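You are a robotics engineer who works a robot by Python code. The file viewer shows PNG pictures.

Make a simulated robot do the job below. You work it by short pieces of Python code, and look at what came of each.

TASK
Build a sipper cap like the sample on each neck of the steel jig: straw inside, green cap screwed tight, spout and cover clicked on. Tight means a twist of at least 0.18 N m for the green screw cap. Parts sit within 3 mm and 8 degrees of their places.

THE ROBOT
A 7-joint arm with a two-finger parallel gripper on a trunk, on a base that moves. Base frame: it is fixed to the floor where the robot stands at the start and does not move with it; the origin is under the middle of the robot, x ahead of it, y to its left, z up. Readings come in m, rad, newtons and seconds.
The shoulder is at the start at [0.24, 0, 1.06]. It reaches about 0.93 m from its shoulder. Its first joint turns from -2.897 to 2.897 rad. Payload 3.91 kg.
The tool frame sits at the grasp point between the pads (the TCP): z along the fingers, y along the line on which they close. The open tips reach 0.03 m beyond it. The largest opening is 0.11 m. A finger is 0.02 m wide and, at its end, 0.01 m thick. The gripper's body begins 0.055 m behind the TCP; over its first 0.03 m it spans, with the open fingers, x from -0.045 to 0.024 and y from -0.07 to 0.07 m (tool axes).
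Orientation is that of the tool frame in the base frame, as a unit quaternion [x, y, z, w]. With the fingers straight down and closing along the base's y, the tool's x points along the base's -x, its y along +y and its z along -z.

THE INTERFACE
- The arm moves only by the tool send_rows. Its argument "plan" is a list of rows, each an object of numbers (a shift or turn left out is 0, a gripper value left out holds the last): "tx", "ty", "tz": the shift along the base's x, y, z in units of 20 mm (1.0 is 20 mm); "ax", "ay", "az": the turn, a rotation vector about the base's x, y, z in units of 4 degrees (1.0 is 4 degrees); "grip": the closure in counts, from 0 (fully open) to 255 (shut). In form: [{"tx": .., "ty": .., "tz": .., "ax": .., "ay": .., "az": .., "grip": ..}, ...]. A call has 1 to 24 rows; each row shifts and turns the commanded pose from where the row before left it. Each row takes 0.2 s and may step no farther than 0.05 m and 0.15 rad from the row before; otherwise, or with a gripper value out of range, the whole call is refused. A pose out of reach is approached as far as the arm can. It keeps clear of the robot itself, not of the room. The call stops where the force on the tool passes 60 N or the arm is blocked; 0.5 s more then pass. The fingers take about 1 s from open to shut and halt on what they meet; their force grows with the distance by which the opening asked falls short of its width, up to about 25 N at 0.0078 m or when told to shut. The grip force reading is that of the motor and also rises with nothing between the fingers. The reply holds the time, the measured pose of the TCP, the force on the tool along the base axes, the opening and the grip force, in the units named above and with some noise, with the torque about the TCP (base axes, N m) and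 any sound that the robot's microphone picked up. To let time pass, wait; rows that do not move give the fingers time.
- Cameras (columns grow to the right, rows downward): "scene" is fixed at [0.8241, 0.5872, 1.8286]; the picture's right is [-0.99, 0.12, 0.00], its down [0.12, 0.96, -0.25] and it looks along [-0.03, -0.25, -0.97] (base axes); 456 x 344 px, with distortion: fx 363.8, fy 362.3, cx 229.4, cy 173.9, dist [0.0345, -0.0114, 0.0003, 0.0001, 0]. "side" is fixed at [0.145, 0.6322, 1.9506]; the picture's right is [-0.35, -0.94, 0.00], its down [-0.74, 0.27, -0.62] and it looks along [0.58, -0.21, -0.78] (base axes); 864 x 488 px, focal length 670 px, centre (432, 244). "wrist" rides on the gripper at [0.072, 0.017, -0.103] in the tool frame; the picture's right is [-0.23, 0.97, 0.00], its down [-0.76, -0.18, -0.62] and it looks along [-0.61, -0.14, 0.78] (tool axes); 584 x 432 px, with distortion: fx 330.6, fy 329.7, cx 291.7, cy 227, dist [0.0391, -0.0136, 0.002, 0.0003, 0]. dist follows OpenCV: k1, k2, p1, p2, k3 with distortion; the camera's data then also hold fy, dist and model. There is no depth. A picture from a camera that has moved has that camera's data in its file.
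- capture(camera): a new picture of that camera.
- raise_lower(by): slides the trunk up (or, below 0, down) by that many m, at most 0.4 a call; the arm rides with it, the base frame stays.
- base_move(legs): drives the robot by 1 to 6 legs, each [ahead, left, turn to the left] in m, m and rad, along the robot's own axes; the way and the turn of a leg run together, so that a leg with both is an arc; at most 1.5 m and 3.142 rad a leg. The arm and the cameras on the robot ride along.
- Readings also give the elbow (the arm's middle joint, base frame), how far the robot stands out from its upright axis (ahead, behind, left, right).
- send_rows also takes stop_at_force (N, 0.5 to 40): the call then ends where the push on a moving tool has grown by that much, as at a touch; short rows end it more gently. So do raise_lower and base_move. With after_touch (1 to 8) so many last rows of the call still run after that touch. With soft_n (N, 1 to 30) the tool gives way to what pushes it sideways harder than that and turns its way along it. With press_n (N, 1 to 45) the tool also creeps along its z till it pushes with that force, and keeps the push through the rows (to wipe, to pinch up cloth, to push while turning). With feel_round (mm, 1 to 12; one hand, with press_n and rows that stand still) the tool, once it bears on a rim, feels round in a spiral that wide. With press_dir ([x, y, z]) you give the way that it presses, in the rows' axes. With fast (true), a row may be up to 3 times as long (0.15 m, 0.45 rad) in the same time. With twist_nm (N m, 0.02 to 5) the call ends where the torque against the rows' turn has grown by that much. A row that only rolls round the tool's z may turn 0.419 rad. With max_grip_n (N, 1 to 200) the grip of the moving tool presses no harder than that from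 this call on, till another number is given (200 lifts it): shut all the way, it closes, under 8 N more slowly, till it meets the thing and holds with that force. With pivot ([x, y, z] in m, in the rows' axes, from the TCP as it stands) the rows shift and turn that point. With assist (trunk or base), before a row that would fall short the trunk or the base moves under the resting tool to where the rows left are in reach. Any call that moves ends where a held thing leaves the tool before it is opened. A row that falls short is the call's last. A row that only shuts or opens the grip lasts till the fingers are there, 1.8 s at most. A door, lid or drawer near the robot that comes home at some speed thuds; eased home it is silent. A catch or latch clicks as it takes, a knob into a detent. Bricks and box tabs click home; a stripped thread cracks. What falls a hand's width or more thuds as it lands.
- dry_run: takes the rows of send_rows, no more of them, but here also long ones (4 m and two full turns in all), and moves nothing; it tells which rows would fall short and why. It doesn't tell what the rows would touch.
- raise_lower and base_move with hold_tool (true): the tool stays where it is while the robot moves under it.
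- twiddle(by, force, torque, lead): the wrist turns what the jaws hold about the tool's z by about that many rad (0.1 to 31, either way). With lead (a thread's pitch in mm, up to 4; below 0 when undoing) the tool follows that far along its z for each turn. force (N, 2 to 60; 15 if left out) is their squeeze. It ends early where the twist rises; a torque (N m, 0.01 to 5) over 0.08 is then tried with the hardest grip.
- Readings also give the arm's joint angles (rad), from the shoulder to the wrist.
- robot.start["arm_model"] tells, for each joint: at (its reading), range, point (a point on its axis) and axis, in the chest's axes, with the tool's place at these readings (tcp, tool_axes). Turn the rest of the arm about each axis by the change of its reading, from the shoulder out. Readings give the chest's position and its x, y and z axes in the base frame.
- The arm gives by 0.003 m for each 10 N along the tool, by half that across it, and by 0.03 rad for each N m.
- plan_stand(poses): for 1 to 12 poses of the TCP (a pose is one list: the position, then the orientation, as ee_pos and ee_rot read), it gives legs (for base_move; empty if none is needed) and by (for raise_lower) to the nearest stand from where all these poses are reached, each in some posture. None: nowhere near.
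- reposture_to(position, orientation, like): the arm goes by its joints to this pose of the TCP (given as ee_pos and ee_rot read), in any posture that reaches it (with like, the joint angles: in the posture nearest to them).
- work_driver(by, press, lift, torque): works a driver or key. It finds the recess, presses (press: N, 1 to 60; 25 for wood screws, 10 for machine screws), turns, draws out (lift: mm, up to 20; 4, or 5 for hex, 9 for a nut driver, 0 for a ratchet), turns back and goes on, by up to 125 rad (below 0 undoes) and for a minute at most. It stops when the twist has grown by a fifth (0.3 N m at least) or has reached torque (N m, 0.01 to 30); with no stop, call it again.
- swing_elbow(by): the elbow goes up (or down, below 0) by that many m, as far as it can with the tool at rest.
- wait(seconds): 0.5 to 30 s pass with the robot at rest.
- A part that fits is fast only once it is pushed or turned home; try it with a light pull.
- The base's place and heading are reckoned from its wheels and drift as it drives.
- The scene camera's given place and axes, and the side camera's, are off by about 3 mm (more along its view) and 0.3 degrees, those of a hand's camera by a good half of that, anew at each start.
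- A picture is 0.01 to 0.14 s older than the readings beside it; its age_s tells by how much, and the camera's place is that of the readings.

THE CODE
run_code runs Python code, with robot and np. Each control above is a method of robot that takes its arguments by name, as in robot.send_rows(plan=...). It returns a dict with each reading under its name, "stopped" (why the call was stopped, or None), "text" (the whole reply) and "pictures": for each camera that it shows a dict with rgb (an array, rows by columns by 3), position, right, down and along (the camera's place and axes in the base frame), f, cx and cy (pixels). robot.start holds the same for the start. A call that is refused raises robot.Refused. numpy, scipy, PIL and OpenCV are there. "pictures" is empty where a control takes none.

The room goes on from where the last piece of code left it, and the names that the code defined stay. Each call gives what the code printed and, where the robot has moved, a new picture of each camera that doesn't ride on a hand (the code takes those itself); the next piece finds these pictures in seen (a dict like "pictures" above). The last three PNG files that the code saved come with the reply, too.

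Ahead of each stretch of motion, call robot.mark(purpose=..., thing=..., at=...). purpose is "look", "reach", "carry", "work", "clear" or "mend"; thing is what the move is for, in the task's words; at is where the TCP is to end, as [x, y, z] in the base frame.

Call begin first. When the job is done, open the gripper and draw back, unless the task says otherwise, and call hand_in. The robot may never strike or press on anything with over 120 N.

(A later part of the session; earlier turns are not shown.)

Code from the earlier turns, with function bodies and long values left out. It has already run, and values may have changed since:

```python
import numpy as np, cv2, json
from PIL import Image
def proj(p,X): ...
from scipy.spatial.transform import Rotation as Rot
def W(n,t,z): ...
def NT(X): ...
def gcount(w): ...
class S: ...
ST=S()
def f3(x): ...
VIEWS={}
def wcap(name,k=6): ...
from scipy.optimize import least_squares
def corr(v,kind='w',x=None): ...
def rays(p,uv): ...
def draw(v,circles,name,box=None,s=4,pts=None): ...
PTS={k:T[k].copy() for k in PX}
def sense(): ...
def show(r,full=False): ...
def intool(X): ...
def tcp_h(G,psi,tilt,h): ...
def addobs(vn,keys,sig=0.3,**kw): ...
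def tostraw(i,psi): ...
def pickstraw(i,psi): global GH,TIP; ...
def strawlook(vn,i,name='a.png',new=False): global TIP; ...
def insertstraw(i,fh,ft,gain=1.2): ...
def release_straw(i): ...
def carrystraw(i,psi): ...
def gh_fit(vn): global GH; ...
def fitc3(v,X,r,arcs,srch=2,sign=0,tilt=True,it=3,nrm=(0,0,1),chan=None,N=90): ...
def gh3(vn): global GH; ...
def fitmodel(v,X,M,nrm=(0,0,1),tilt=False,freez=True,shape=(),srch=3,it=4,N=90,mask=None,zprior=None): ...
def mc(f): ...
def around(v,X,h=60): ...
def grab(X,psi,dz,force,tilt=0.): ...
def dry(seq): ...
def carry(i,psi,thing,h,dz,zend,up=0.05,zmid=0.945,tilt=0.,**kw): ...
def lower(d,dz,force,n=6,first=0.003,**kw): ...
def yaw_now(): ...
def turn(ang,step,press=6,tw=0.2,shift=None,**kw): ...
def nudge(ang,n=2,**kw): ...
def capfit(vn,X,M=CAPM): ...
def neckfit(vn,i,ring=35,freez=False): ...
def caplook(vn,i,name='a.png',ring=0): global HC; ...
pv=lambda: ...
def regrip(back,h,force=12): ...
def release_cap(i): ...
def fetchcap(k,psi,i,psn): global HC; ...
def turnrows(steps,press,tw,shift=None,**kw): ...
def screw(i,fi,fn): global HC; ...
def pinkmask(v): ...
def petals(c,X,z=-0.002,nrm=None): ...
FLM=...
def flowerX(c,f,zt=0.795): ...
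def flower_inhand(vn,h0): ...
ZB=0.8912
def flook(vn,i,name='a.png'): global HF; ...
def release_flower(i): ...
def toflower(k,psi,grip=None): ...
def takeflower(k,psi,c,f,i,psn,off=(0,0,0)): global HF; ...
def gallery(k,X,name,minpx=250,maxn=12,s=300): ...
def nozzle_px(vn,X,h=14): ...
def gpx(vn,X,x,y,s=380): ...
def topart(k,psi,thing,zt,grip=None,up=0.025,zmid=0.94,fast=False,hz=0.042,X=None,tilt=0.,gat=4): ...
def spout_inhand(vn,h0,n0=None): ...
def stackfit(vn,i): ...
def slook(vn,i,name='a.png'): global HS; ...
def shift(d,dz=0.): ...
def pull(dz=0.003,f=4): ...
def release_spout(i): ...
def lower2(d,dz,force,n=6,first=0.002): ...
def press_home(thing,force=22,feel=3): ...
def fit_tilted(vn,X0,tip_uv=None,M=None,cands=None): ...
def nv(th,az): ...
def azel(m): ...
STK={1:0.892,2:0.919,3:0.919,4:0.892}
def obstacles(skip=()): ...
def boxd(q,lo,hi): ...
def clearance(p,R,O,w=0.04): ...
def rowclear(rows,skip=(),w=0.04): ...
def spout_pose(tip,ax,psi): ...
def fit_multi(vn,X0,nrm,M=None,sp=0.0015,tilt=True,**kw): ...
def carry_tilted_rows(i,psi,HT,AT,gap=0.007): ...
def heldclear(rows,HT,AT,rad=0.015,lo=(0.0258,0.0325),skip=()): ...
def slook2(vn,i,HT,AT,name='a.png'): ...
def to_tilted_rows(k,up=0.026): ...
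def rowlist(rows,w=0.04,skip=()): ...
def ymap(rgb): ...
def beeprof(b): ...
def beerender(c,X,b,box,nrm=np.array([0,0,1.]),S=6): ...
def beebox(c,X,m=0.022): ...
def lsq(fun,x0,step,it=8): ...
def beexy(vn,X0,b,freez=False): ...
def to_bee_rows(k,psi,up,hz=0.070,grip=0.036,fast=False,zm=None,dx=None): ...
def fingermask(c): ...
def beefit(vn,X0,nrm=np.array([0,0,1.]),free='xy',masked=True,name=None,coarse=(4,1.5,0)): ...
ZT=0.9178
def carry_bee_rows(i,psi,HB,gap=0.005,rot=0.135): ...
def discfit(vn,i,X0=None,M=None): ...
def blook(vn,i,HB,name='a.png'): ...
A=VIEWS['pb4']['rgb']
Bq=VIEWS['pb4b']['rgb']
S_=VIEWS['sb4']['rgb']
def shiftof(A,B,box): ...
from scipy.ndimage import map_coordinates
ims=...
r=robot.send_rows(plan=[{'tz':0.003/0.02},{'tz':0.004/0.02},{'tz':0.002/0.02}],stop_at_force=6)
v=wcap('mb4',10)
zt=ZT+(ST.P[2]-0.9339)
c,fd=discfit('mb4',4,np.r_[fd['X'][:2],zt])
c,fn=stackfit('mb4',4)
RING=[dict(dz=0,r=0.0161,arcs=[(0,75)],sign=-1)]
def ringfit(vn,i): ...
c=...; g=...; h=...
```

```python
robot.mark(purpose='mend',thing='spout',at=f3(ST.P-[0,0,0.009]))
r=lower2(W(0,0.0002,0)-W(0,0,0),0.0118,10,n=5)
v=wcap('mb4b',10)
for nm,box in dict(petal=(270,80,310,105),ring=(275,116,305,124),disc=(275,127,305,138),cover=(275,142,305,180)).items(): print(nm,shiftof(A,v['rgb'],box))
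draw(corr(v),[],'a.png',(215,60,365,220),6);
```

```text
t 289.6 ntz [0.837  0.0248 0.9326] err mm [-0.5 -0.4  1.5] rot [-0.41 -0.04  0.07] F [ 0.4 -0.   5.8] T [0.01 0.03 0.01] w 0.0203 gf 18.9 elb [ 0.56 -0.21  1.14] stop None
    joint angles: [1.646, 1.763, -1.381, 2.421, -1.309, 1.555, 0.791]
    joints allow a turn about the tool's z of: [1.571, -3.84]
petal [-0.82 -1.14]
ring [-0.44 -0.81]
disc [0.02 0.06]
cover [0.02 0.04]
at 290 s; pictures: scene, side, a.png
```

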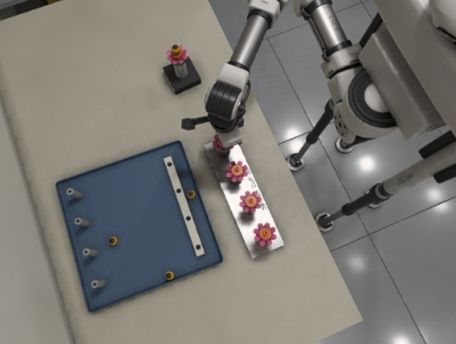

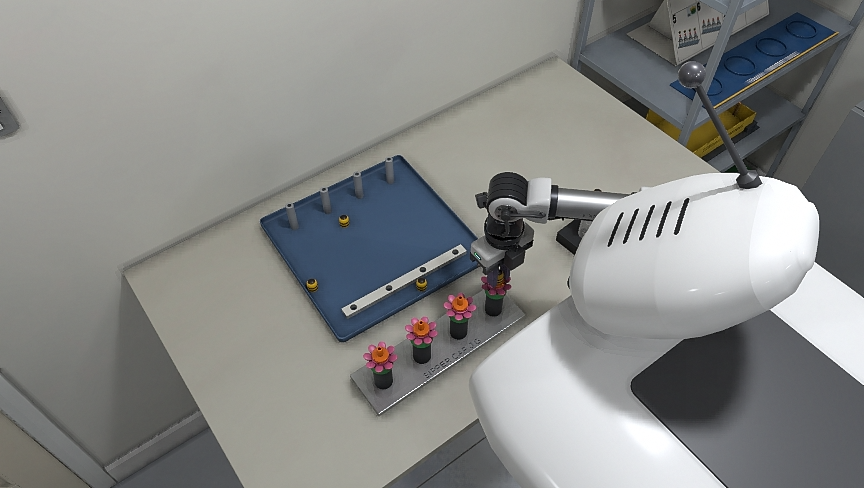

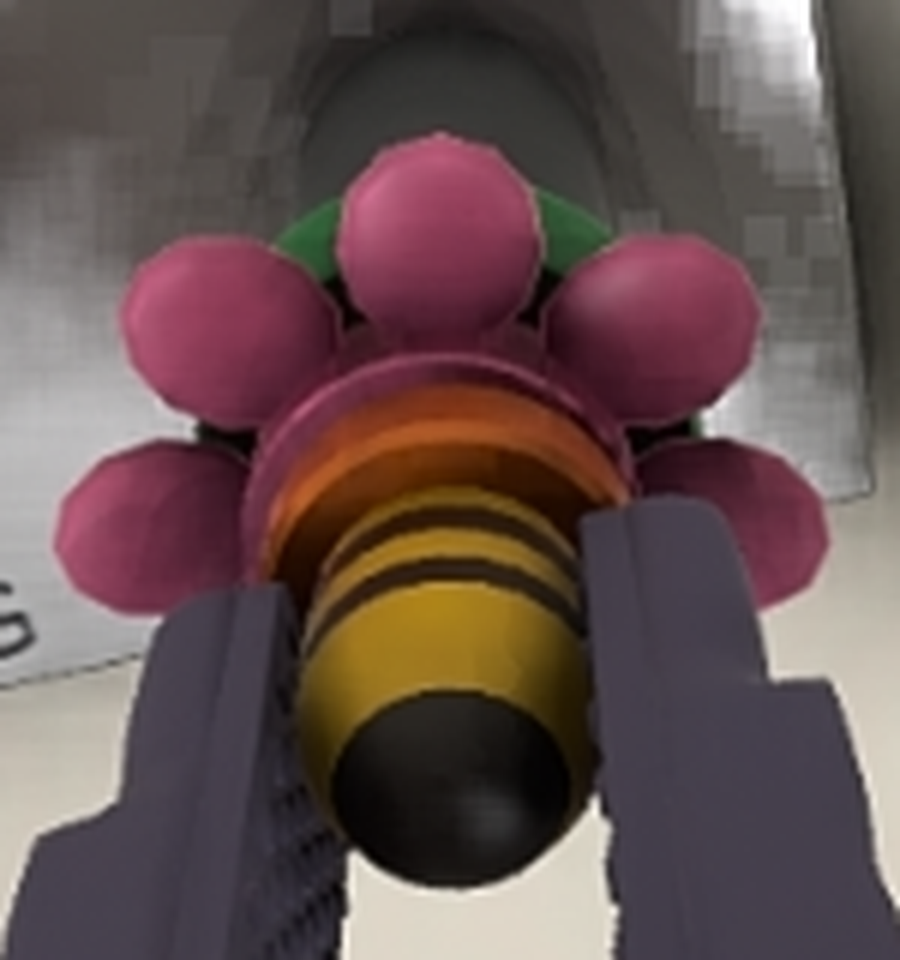

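```python
r=robot.send_rows(plan=[{'tz':-0.0009/0.02}]*4,stop_at_force=14);ST.p=ST.P-[0,0,0.0036];show(r)
v=wcap('mb4c',10)
for nm,box in dict(petal=(270,80,310,105),ring=(275,116,305,124),disc=(275,127,305,138),cover=(275,142,305,180)).items(): print(nm,shiftof(A,v['rgb'],box))
draw(corr(v),[],'a.png',(215,60,365,220),6);
```

```text
t 290.6 ntz [0.8369 0.0248 0.9325] err mm [-0.1  0.   3.5] rot [-0.39 -0.16  0.07] F [-1.   0.6 14.3] T [0.07 0.   0.02] w 0.0203 gf 19.2 elb [ 0.56 -0.2   1.14] stop None
    joint angles: [1.648, 1.761, -1.382, 2.421, -1.311, 1.555, 0.791]
    joints allow a turn about the tool's z of: [1.745, -3.84]
petal [-0.8  -1.07]
ring [-0.5  -0.77]
disc [-0.03  0.04]
cover [0.03 0.03]
at 291 s; pictures: scene, side, a.png
```

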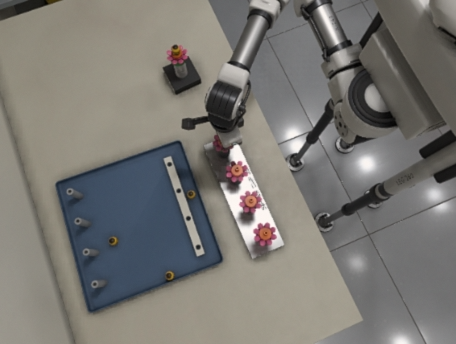

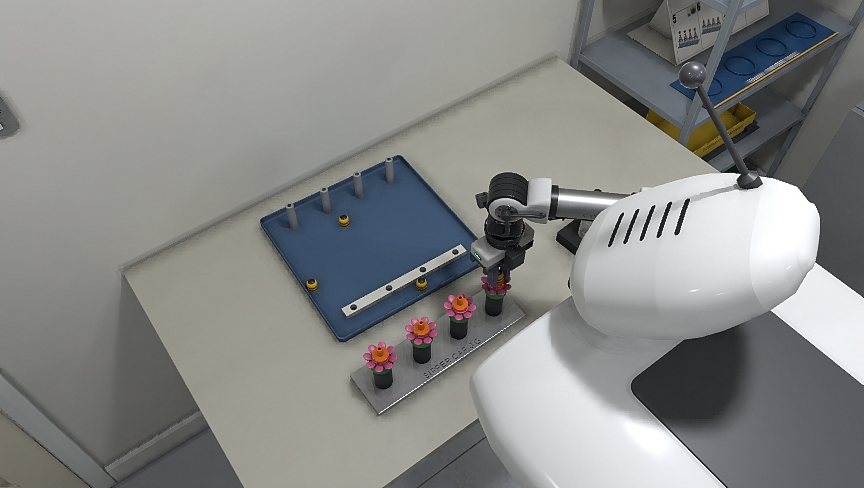

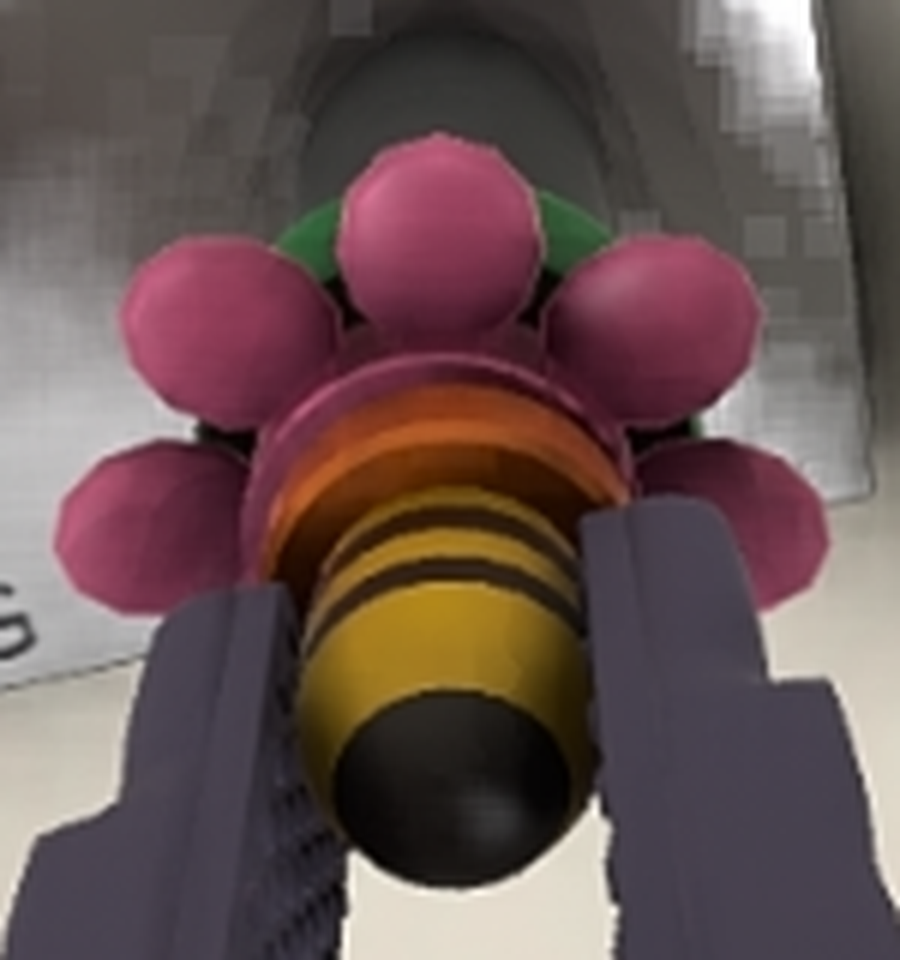

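```python
def relpose(va,vb,i):
    ca=corr(VIEWS[va]);Aa=VIEWS[va]['rgb'];Bb=VIEWS[vb]['rgb']
    m=cv2.dilate(pinkmask(ca).astype(np.uint8),np.ones((3,3),np.uint8))>0;m&=~fingermask(ca)
    nk=PTS['neck%d'%i];ys,xs=np.nonzero(m);uv=np.c_[xs,ys].astype(float);dr=rays(ca,uv);Pw=ca['position']+dr*((0.8885-ca['position'][2])/dr[:,2])[:,None]
    rr=np.linalg.norm((Pw-nk)[:,:2],axis=1);k=(rr>0.0195)&(rr<0.036);Pw=Pw[k];uv=uv[k]
    ch=lambda I:cv2.GaussianBlur((I[...,0]-I[...,1]).astype(np.float32),(0,0),0.8)
    a=ch(Aa)[uv[:,1].astype(int),uv[:,0].astype(int)];g=ch(Bb)
    def res(x):
        Q=Rot.from_rotvec([0,0,x[3]]).apply(Pw-nk)+nk-x[:3];q=proj(ca,Q);w=map_coordinates(g,[q[:,1],q[:,0]],order=3);return w*x[4]-a
    o=least_squares(res,[1e-5,1e-5,1e-5,1e-4,1],x_scale=[1e-3,1e-3,1e-3,1e-2,1e-1],loss='soft_l1',f_scale=3,diff_step=None)
    return np.round(NT(o.x[:3])*1000,2),round(np.degrees(o.x[3]),2)
for vb in['sb4','pb4b','mb4b','mb4c']: print(vb,relpose('pb4',vb,4))
print('so4b',relpose('po4','so4b',4),'so4',relpose('po4','so4',4))
```

```text
sb4 (array([ 0.01,  0.  , -0.02]), np.float64(0.01))
pb4b (array([-0.01, -0.04,  0.92]), np.float64(0.05))
mb4b (array([-0.58, -0.19, -0.34]), np.float64(0.07))
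mb4c (array([-0.59, -0.18, -0.42]), np.float64(0.05))
so4b (array([ 0.02, -0.07, -0.  ]), np.float64(0.04)) so4 (array([2.11, 0.53, 5.63]), np.float64(0.03))
at 291 s; pictures: none, as the robot has not moved
```

```python
robot.mark(purpose='mend',thing='spout',at=f3(ST.P+[0,0,0.024]))
rows=[{'tz':0.002/0.02}]*2+[{'tz':0.0004/0.02}]*9+[{'tz':0.001/0.02},{'tz':0.003/0.02}]+[{'tz':0.005/0.02}]*4
r=robot.send_rows(plan=rows,stop_at_force=2.5);ST.p=ST.P+[0,0,0.026];show(r)
v=wcap('mb4d',10)
for nm,box in dict(disc=(275,127,305,138),cover=(275,142,305,180)).items(): print(nm,shiftof(A,v['rgb'],box))
draw(corr(v),[],'a.png',(215,50,365,220),6);
```

```text
t 293.2 ntz [0.837  0.0251 0.9352] err mm [  0.2   0.3 -23.3] rot [-0.45  0.04  0.11] F [ 0.4 -0.   1.6] T [0.   0.01 0.  ] w 0.0203 gf 19.5 elb [ 0.56 -0.2   1.14] stop stopped in row 11: the force on the tool changed by as much as was asked; the commanded pose now lies on the row's line, as far along as the tool got
    joint angles: [1.646, 1.765, -1.377, 2.419, -1.304, 1.557, 0.792]
    joints allow a turn about the tool's z of: [1.571, -3.84]
    stopped in row 11: the force on the tool changed by as much as was asked; the commanded pose now lies on the row's line, as far along as the tool got
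disc [-0.06 -0.04]
cover [0.04 0.03]
at 293 s; pictures: scene, side, a.png
```

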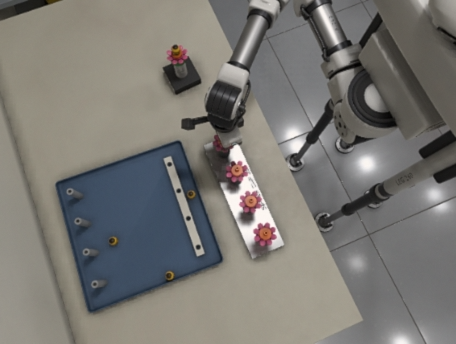

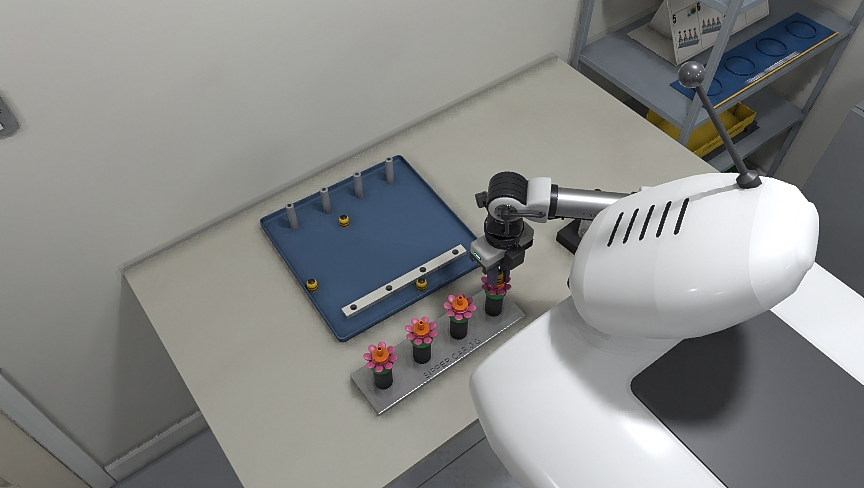

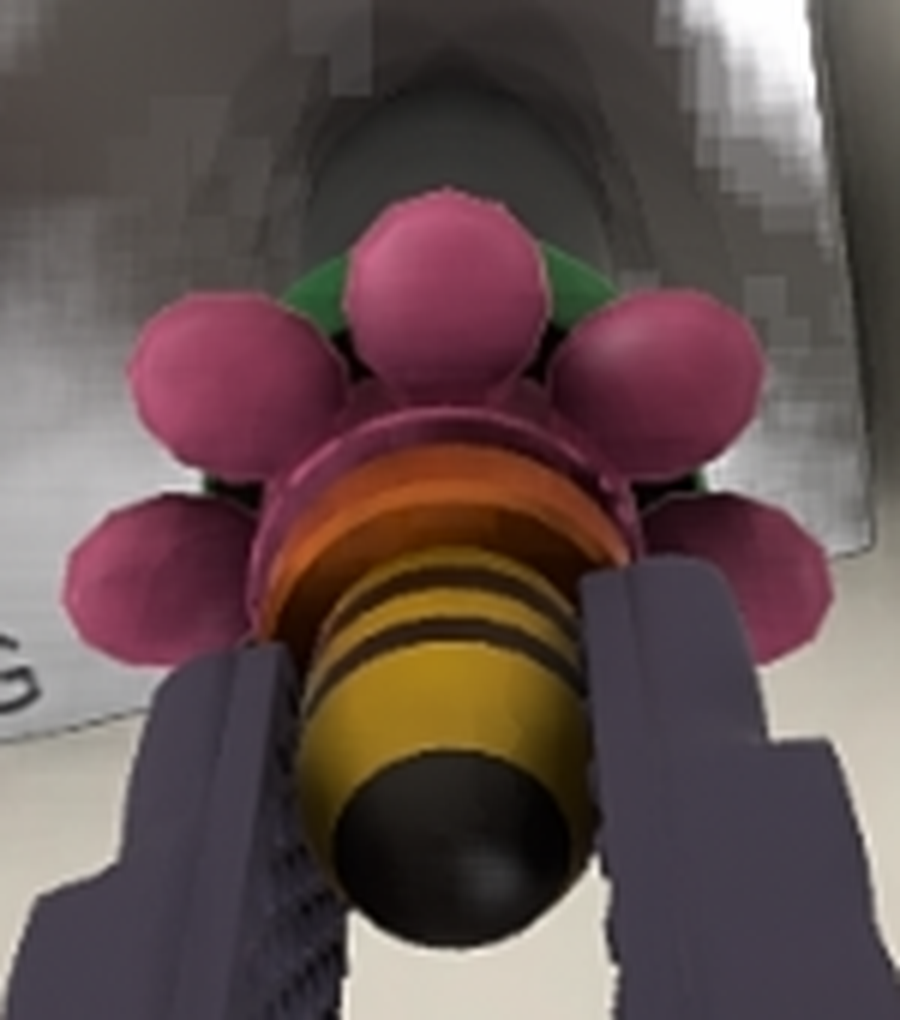

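```python
rp=relpose('pb4','mb4d',4);print(rp)
if rp[0][2]>0.8:
    rows=[{'tz':0.002/0.02},{'tz':0.004/0.02}]+[{'tz':0.008/0.02}]*2+[{'tz':0.003/0.02}]
    r=robot.send_rows(plan=rows);ST.p=ST.P+[0,0,0.025];show(r)
    v=wcap('mb4e',10)
    for nm,box in dict(disc=(275,127,305,138),cover=(275,142,305,180)).items(): print(nm,shiftof(A,v['rgb'],box))
    zt=ZT+(ST.P[2]-0.9339);c,g=ringfit('mb4e',4);c,h=discfit('mb4e',4,ST.P+ST.Ra.apply([0.0019,0,0.0161]));print(NT(g['X']),g['inl'],round(g['rms'],2),NT(h['X']),h['inl'],'disc-ring',np.round(NT(h['X']-g['X'])*1000,2))
    draw(c,mc(g)+mc(h)[::2],'a.png',(215,50,365,220),6)
```

```text
(array([-0.42,  0.27,  0.93]), np.float64(0.03))
t 294.5 ntz [0.8369 0.0259 0.9604] err mm [-0.1  0.8  0.1] rot [-0.45  0.07  0.07] F [-0.4  0.3 -0.5] T [-0.01  0.    0.  ] w 0.0202 gf 19.5 elb [ 0.56 -0.2   1.15] stop None
    joint angles: [1.649, 1.792, -1.307, 2.396, -1.234, 1.588, 0.78]
    joints allow a turn about the tool's z of: [1.047, -3.84]
disc [-3.47 -0.72]
cover [0.03 0.  ]
[0.8395 0.026  0.8912] 60 0.15 [0.8387 0.0258 0.9443] 48 disc-ring [-0.72 -0.23 53.06]
at 295 s; pictures: scene, side, a.png
```

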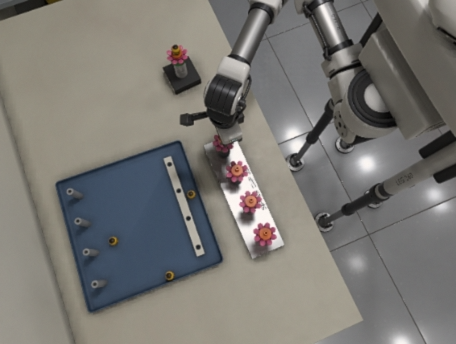

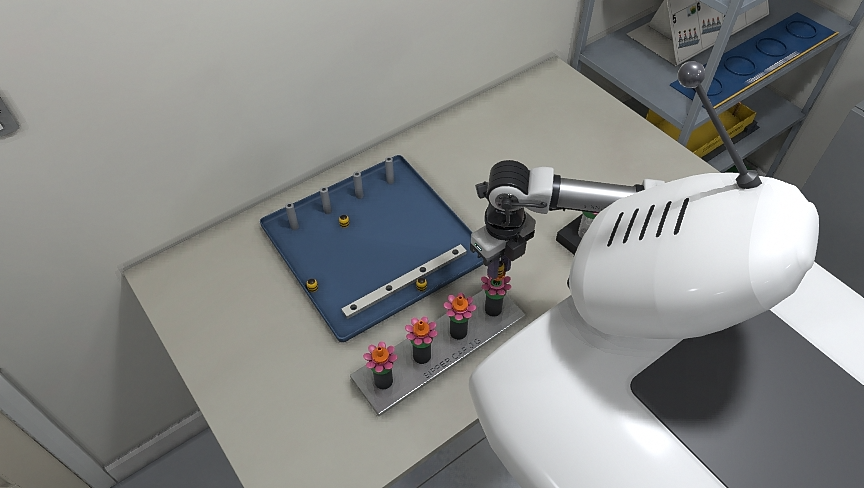

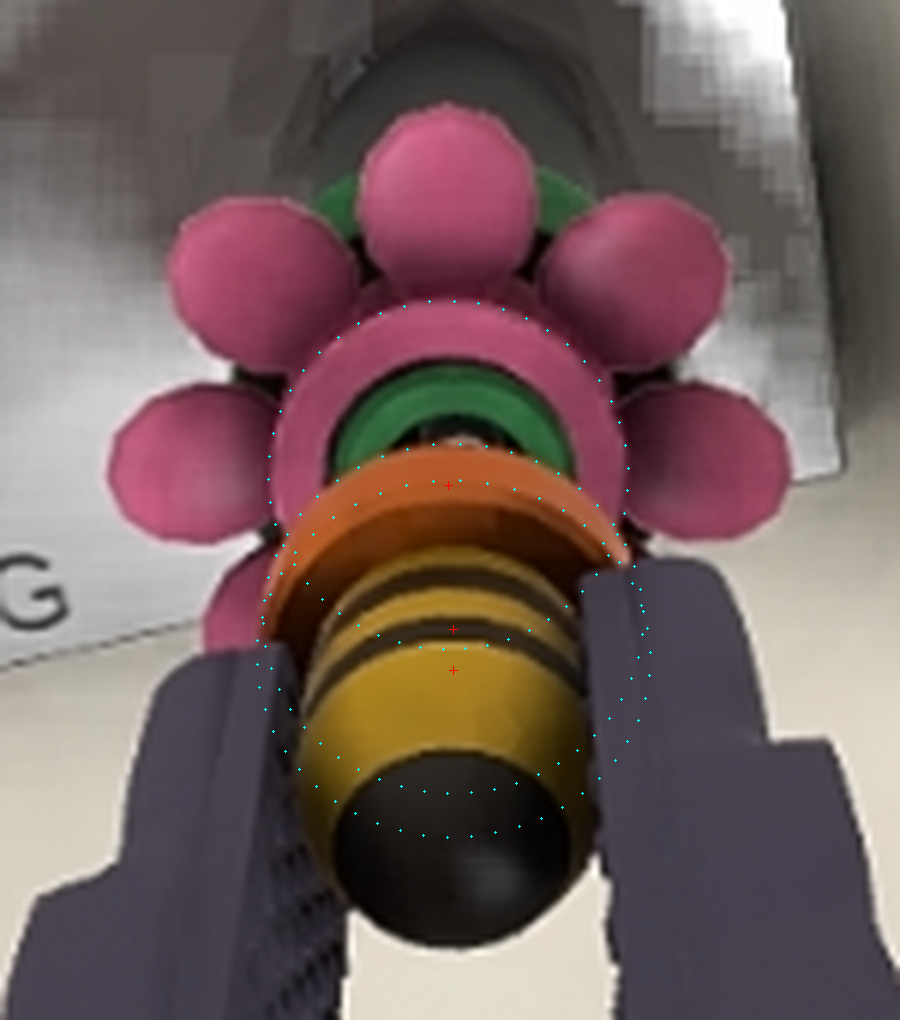

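```python
robot.mark(purpose='mend',thing='spout',at=f3(ST.P-[0,0,0.0265]))
r=lower2(W(0.0002,0,0)-W(0,0,0),0.0295,11,n=9)
v=wcap('mb4f',10);print(relpose('pb4','mb4f',4))
draw(corr(v),[],'a.png',(215,60,365,220),6);
```

```text
t 297.3 ntz [0.8365 0.0252 0.9339] err mm [-0.6 -0.7  3.1] rot [-0.43  0.03  0.12] F [ 0.4 -0.7  0.3] T [ 0.01 -0.01  0.02] w 0.0202 gf 18.9 elb [ 0.56 -0.2   1.14] stop stopped in row 10: the force on the tool changed by as much as was asked; the commanded pose now lies on the row's line, as far along as the tool got
    joint angles: [1.646, 1.766, -1.382, 2.419, -1.306, 1.552, 0.791]
    joints allow a turn about the tool's z of: [1.571, -3.84]
    stopped in row 10: the force on the tool changed by as much as was asked; the commanded pose now lies on the row's line, as far along as the tool got
(array([-0.34,  0.28, -0.26]), np.float64(0.04))
at 297 s; pictures: scene, side, a.png
```

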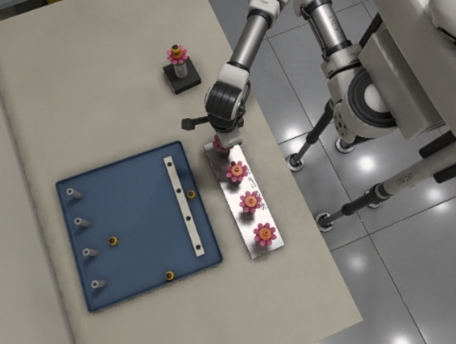

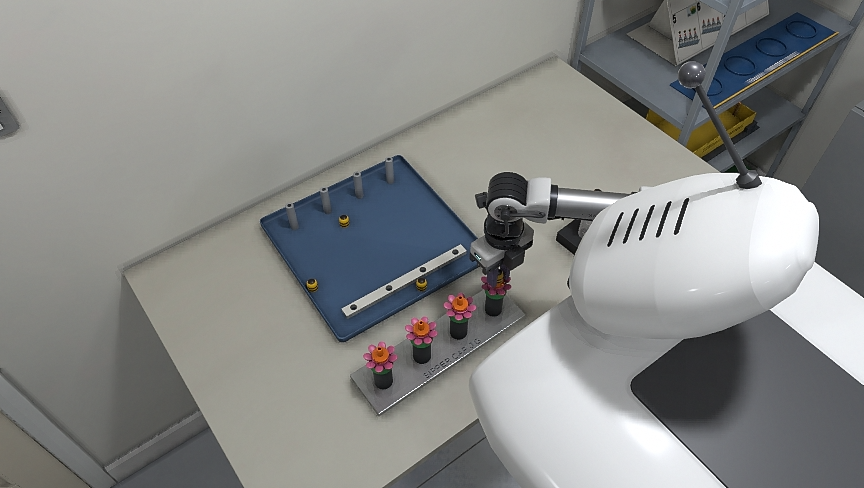

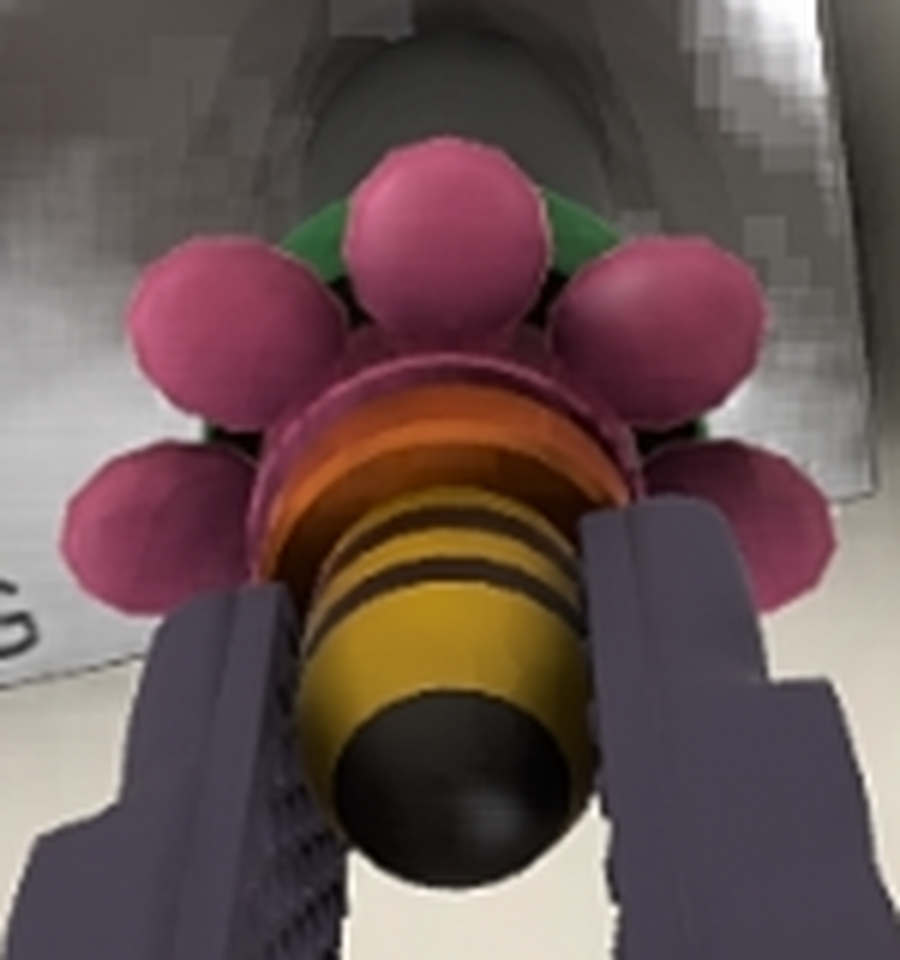

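```python
robot.mark(purpose='mend',thing='spout',at=f3(ST.P-[0,0,0.001]))
r=robot.send_rows(plan=[{'tz':0}]*7,press_n=20);show(r)
v=wcap('mb4g',10);print(relpose('pb4','mb4g',4))
for nm,box in dict(disc=(275,127,305,138),cover=(275,142,305,180)).items(): print(nm,shiftof(A,v['rgb'],box))
draw(corr(v),[],'a.png',(215,60,365,220),6);
```

```text
t 298.8 ntz [0.8353 0.0254 0.9337] err mm [-1.8 -0.6  2.9] rot [-0.48 -0.25  0.06] F [-1.5 -0.5 21.1] T [ 0.02  0.02 -0.02] w 0.0202 gf 18.8 elb [ 0.56 -0.2   1.14] stop None
    mean force: [-1.17, -0.39, 17.96]
    joint angles: [1.646, 1.765, -1.384, 2.421, -1.311, 1.548, 0.792]
    joints allow a turn about the tool's z of: [1.745, -3.84]
(array([-0.26,  0.27, -0.45]), np.float64(0.06))
disc [-0.12  0.11]
cover [0.03 0.03]
at 299 s; pictures: scene, side, a.png
```

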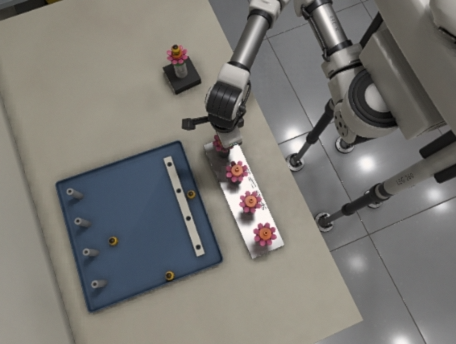

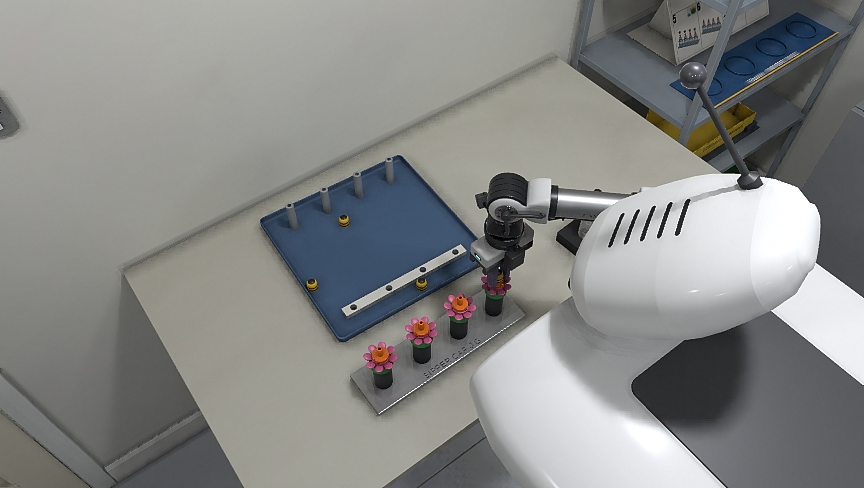

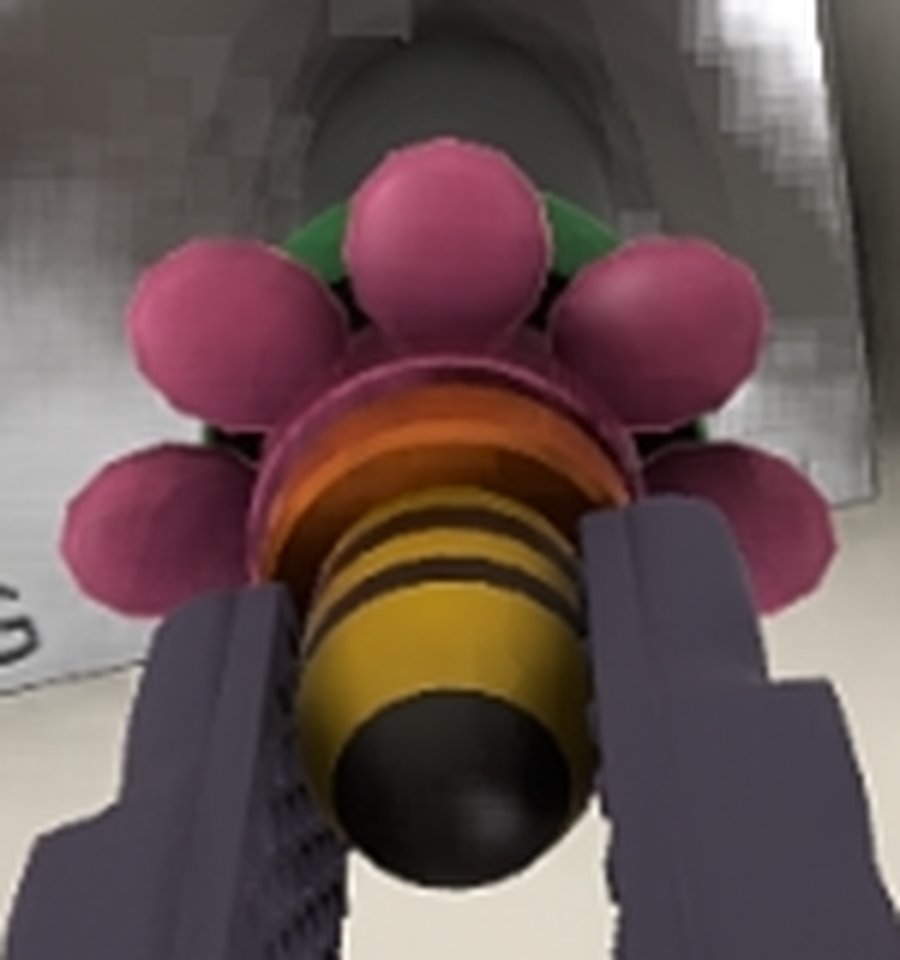

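```python
robot.mark(purpose='mend',thing='spout',at=f3(ST.P-[0,0,0.005]))
r=robot.send_rows(plan=[{'tz':0,'grip':255}]*8,press_n=14,max_grip_n=2);show(r)
v=wcap('mb4h',10);print(relpose('pb4','mb4h',4))
draw(corr(v),[],'a.png',(215,60,365,220),6);
```

```text
t 300.6 ntz [0.8369 0.0254 0.9309] err mm [-0.2 -0.5  0.1] rot [-0.22 -0.15 -0.04] F [-1.7  1.  13.4] T [ 0.1  -0.01  0.03] w 0.0209 gf 1.8 elb [ 0.56 -0.2   1.13] stop None
    mean force: [-0.61, -0.3, 11.99]
    joint angles: [1.646, 1.761, -1.393, 2.419, -1.316, 1.545, 0.789]
    joints allow a turn about the tool's z of: [1.745, -3.84]
    heard: snap
(array([ 0.19,  0.01, -3.46]), np.float64(-0.12))
at 301 s; pictures: scene, side, a.png
```

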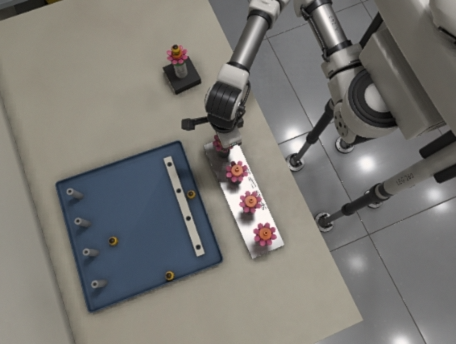

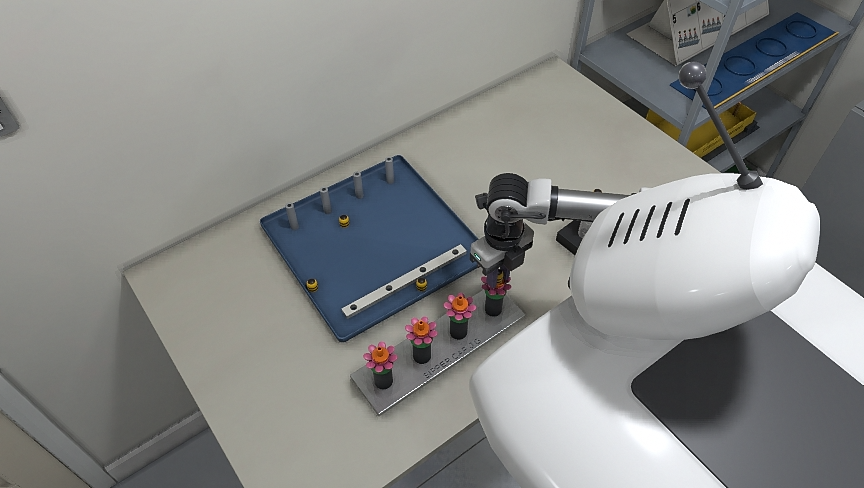

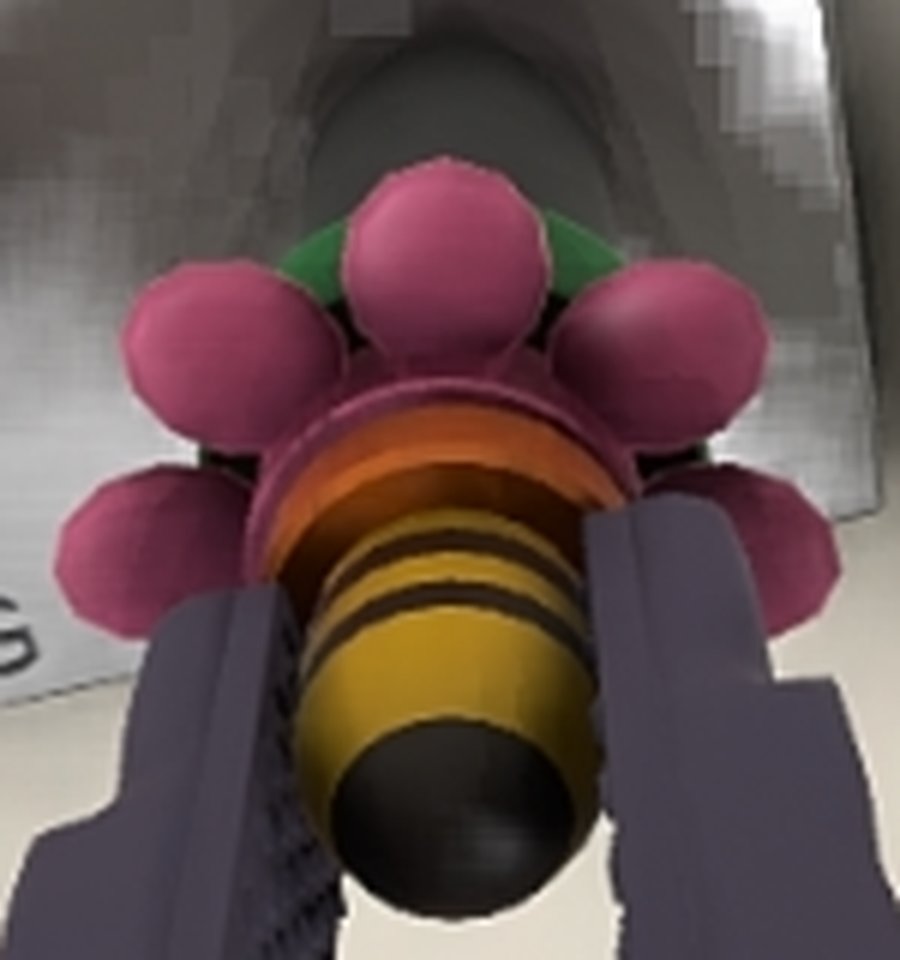

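```python
def pull2(f=4.0,n=11):
    F0=max(0.,ST.r['wrist_force'][2]);z0=ST.P[2];pre=F0*0.0003+0.0003
    rows=[{'tz':pre/2/0.02}]*2+[{'tz':0.00033/0.02}]*n
    r=robot.send_rows(plan=rows,stop_at_force=f);ST.p=ST.P.copy();show(r);print('rose mm',round((ST.P[2]-z0)*1000,1));return r
robot.mark(purpose='work',thing='cover',at=f3(ST.P+[0,0,0.001]))
r=pull2(4.0)
v=wcap('mb4i',10);print(relpose('mb4h','mb4i',4))
for nm,box in dict(ring=(275,119,305,127),disc=(275,130,305,141),cover=(275,146,305,184)).items(): print(nm,shiftof(VIEWS['mb4h']['rgb'],v['rgb'],box))
draw(corr(v),[],'a.png',(215,60,365,220),6);
```

```text
t 301.6 ntz [0.8382 0.0249 0.9313] err mm [ 1.3 -0.6  0.4] rot [-0.26  0.09  0.05] F [ 0.5 -0.5  0.1] T [0. 0. 0.] w 0.0209 gf 2.2 elb [ 0.56 -0.2   1.13] stop stopped in row 2: the force on the tool changed by as much as was asked; the commanded pose now lies on the row's line, as far along as the tool got
    joint angles: [1.646, 1.763, -1.391, 2.419, -1.312, 1.546, 0.789]
    joints allow a turn about the tool's z of: [1.571, -3.84]
    stopped in row 2: the force on the tool changed by as much as was asked; the commanded pose now lies on the row's line, as far along as the tool got
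rose mm 0.4
(array([ 0.  , -0.02,  0.14]), np.float64(0.05))
ring [-0.13 -0.09]
disc [ 0.02 -0.02]
cover [0.02 0.04]
at 302 s; pictures: scene, side, a.png
```

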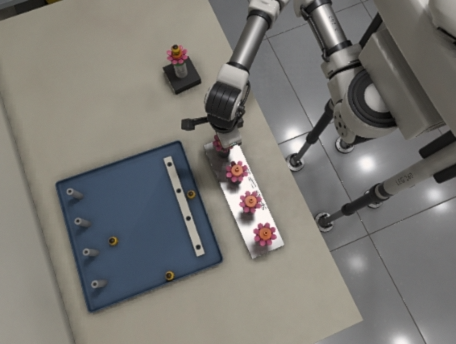

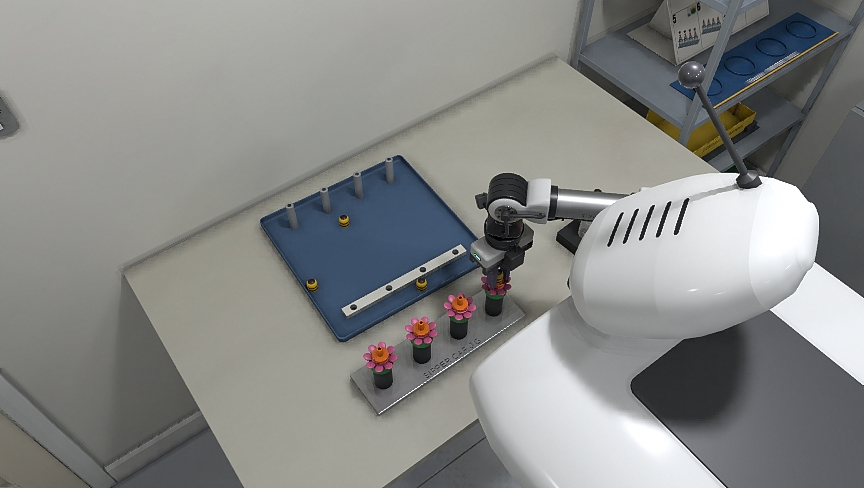

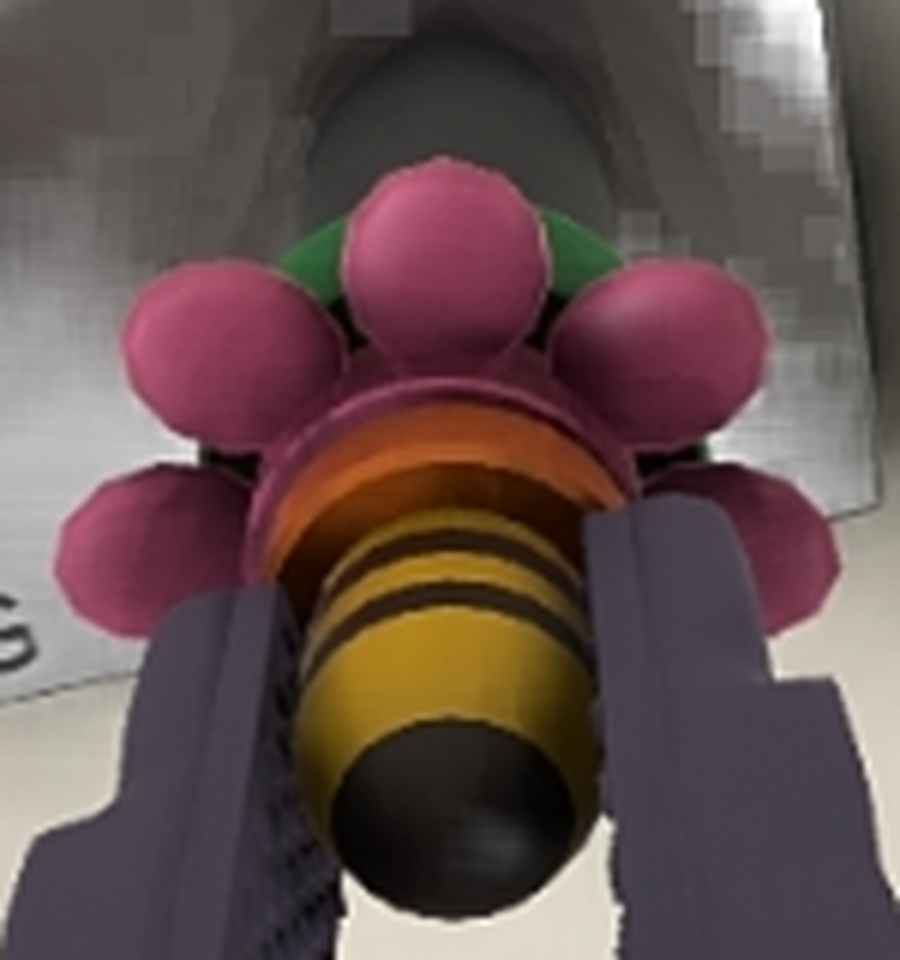

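```python
rows=[{'tz':0.00035/0.02}]*10+[{'tz':0}]*2
r=robot.send_rows(plan=rows,stop_at_force=4.5);ST.p=ST.P.copy();show(r)
v=wcap('mb4j',10);print(relpose('mb4i','mb4j',4))
for nm,box in dict(ring=(275,119,305,127),disc=(275,130,305,141),cover=(275,146,305,184)).items(): print(nm,shiftof(VIEWS['mb4i']['rgb'],v['rgb'],box))
draw(corr(v),[],'a.png',(215,60,365,220),6);
```

```text
t 303.9 ntz [0.8371 0.0237 0.9323] err mm [-1.2 -1.2  1. ] rot [-0.22  0.07  0.08] F [-0.  -0.1  0.7] T [-0.01  0.    0.01] w 0.0209 gf 1.7 elb [ 0.56 -0.21  1.14] stop stopped in row 9: the force on the tool changed by as much as was asked; the commanded pose now lies on the row's line, as far along as the tool got
    joint angles: [1.646, 1.765, -1.388, 2.417, -1.307, 1.548, 0.789]
    joints allow a turn about the tool's z of: [1.571, -3.84]
    stopped in row 9: the force on the tool changed by as much as was asked; the commanded pose now lies on the row's line, as far along as the tool got
(array([ 0.04, -0.04,  1.71]), np.float64(0.01))
ring [-0.12 -1.43]
disc [ 0.2  -1.58]
cover [ 0.08 -1.87]
at 304 s; pictures: scene, side, a.png
```

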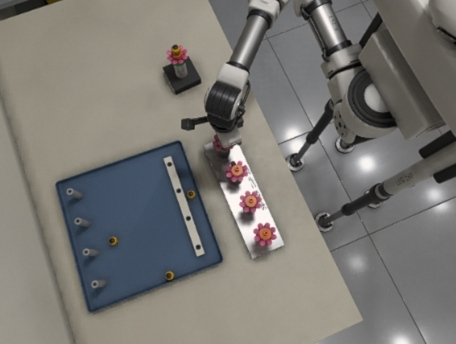

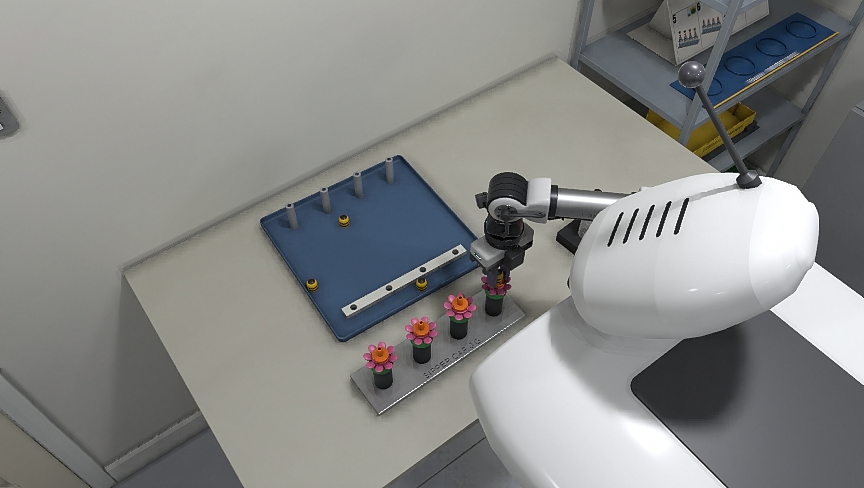

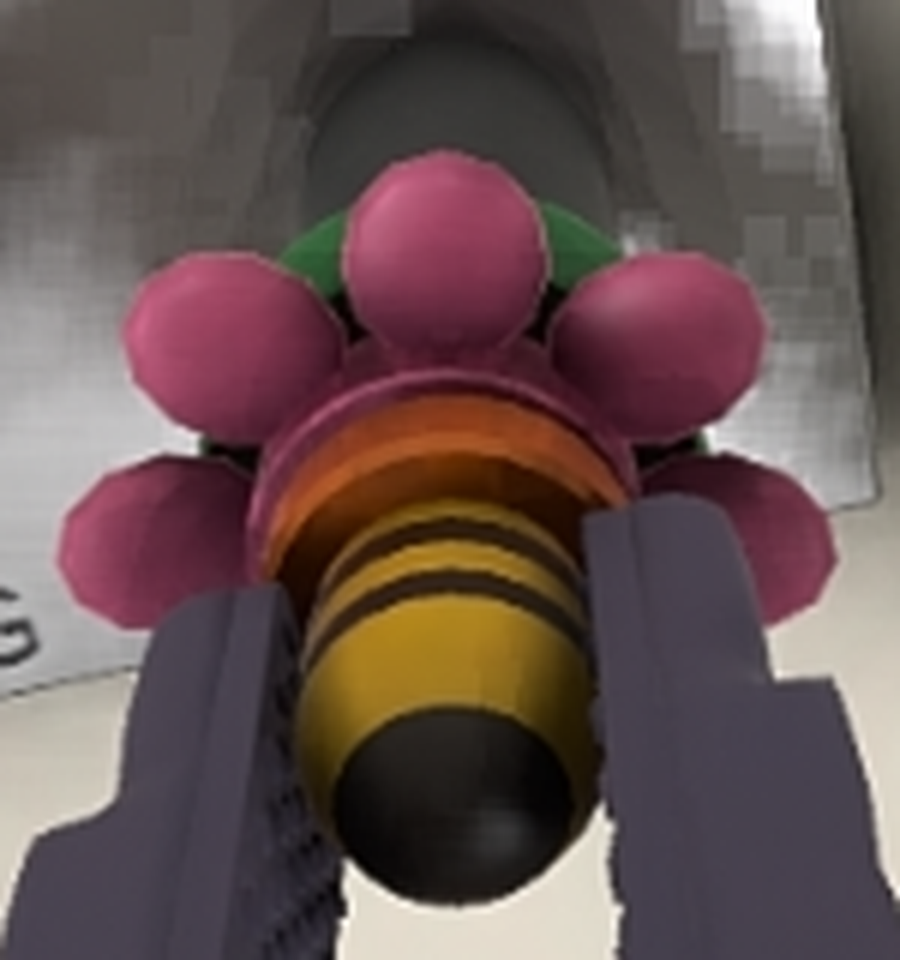

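```python
def release_bee(i):
    robot.mark(purpose='clear',thing='cover',at=f3(ST.P+[0,0,0.036]))
    r=robot.send_rows(plan=[{'grip':gcount(0.038)}]);show(r);STK[i]=0.931
    vn='db%d'%i;wcap(vn,10);c,fd=discfit(vn,i);f=beefit(vn,fd['X']-[0,0,0.0188],coarse=(1.5,0));ft=beefit(vn,f['X'],free='xyzt',coarse=(0,));c,g=ringfit(vn,i)
    print('cover done',NT(f['X']),round(f['e'],3),'vs disc',np.round(NT(f['X']-fd['X'])*1000,1),'tilt',np.degrees(NT(ft['nrm']))[:2],'disc-ring',np.round(NT(fd['X']-g['X'])*1000,1))
    return draw(c,[],None,(210,55,370,225),5)
Image.fromarray(release_bee(4)).save('a.png')
rows,hov=to_bee_rows('b3',-np.pi,0.04);rowlist(rows);print(robot.dry_run(plan=rows+[{'tz':-1.75}])['text'])
```

```text
t 304.7 ntz [0.8371 0.0237 0.9323] err mm [-1.2 -1.2  1. ] rot [-0.22  0.07  0.08] F [-0.8  0.6  0.1] T [ 0.01 -0.01 -0.01] w 0.0381 gf 0.0 elb [ 0.56 -0.21  1.14] stop None
    mean force: [0.09, -0.07, -0.06]
    joint angles: [1.646, 1.765, -1.386, 2.417, -1.307, 1.548, 0.789]
    joints allow a turn about the tool's z of: [1.571, -3.84]
cover done [0.8389 0.0236 0.899 ] 0.231 vs disc [  0.4  -0.1 -18.8] tilt [-1.0873  0.0792] disc-ring [-0.8 -0.4 26.6]
[0.837 0.024 0.954] {'fing': 0.0, 'body': 0.078, 'wrist': 0.138, 'cam': 0.12}
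[0.859 0.037 0.971] {'fing': 0.009, 'body': 0.095, 'wrist': 0.155, 'cam': 0.143}
[0.897 0.06  0.966] {'fing': 0.035, 'body': 0.09, 'wrist': 0.15, 'cam': 0.162}
[0.931 0.081 0.949] {'fing': 0.056, 'body': 0.08, 'wrist': 0.137, 'cam': 0.177}
[0.956 0.096 0.916] {'fing': 0.075, 'body': 0.07, 'wrist': 0.119, 'cam': 0.182}
[0.972 0.106 0.876] {'fing': 0.091, 'body': 0.067, 'wrist': 0.099, 'cam': 0.175}
[0.975 0.108 0.854] {'fing': 0.094, 'body': 0.06, 'wrist': 0.087, 'cam': 0.169}
every row is in reach
at 305 s; pictures: scene, side, a.png
```

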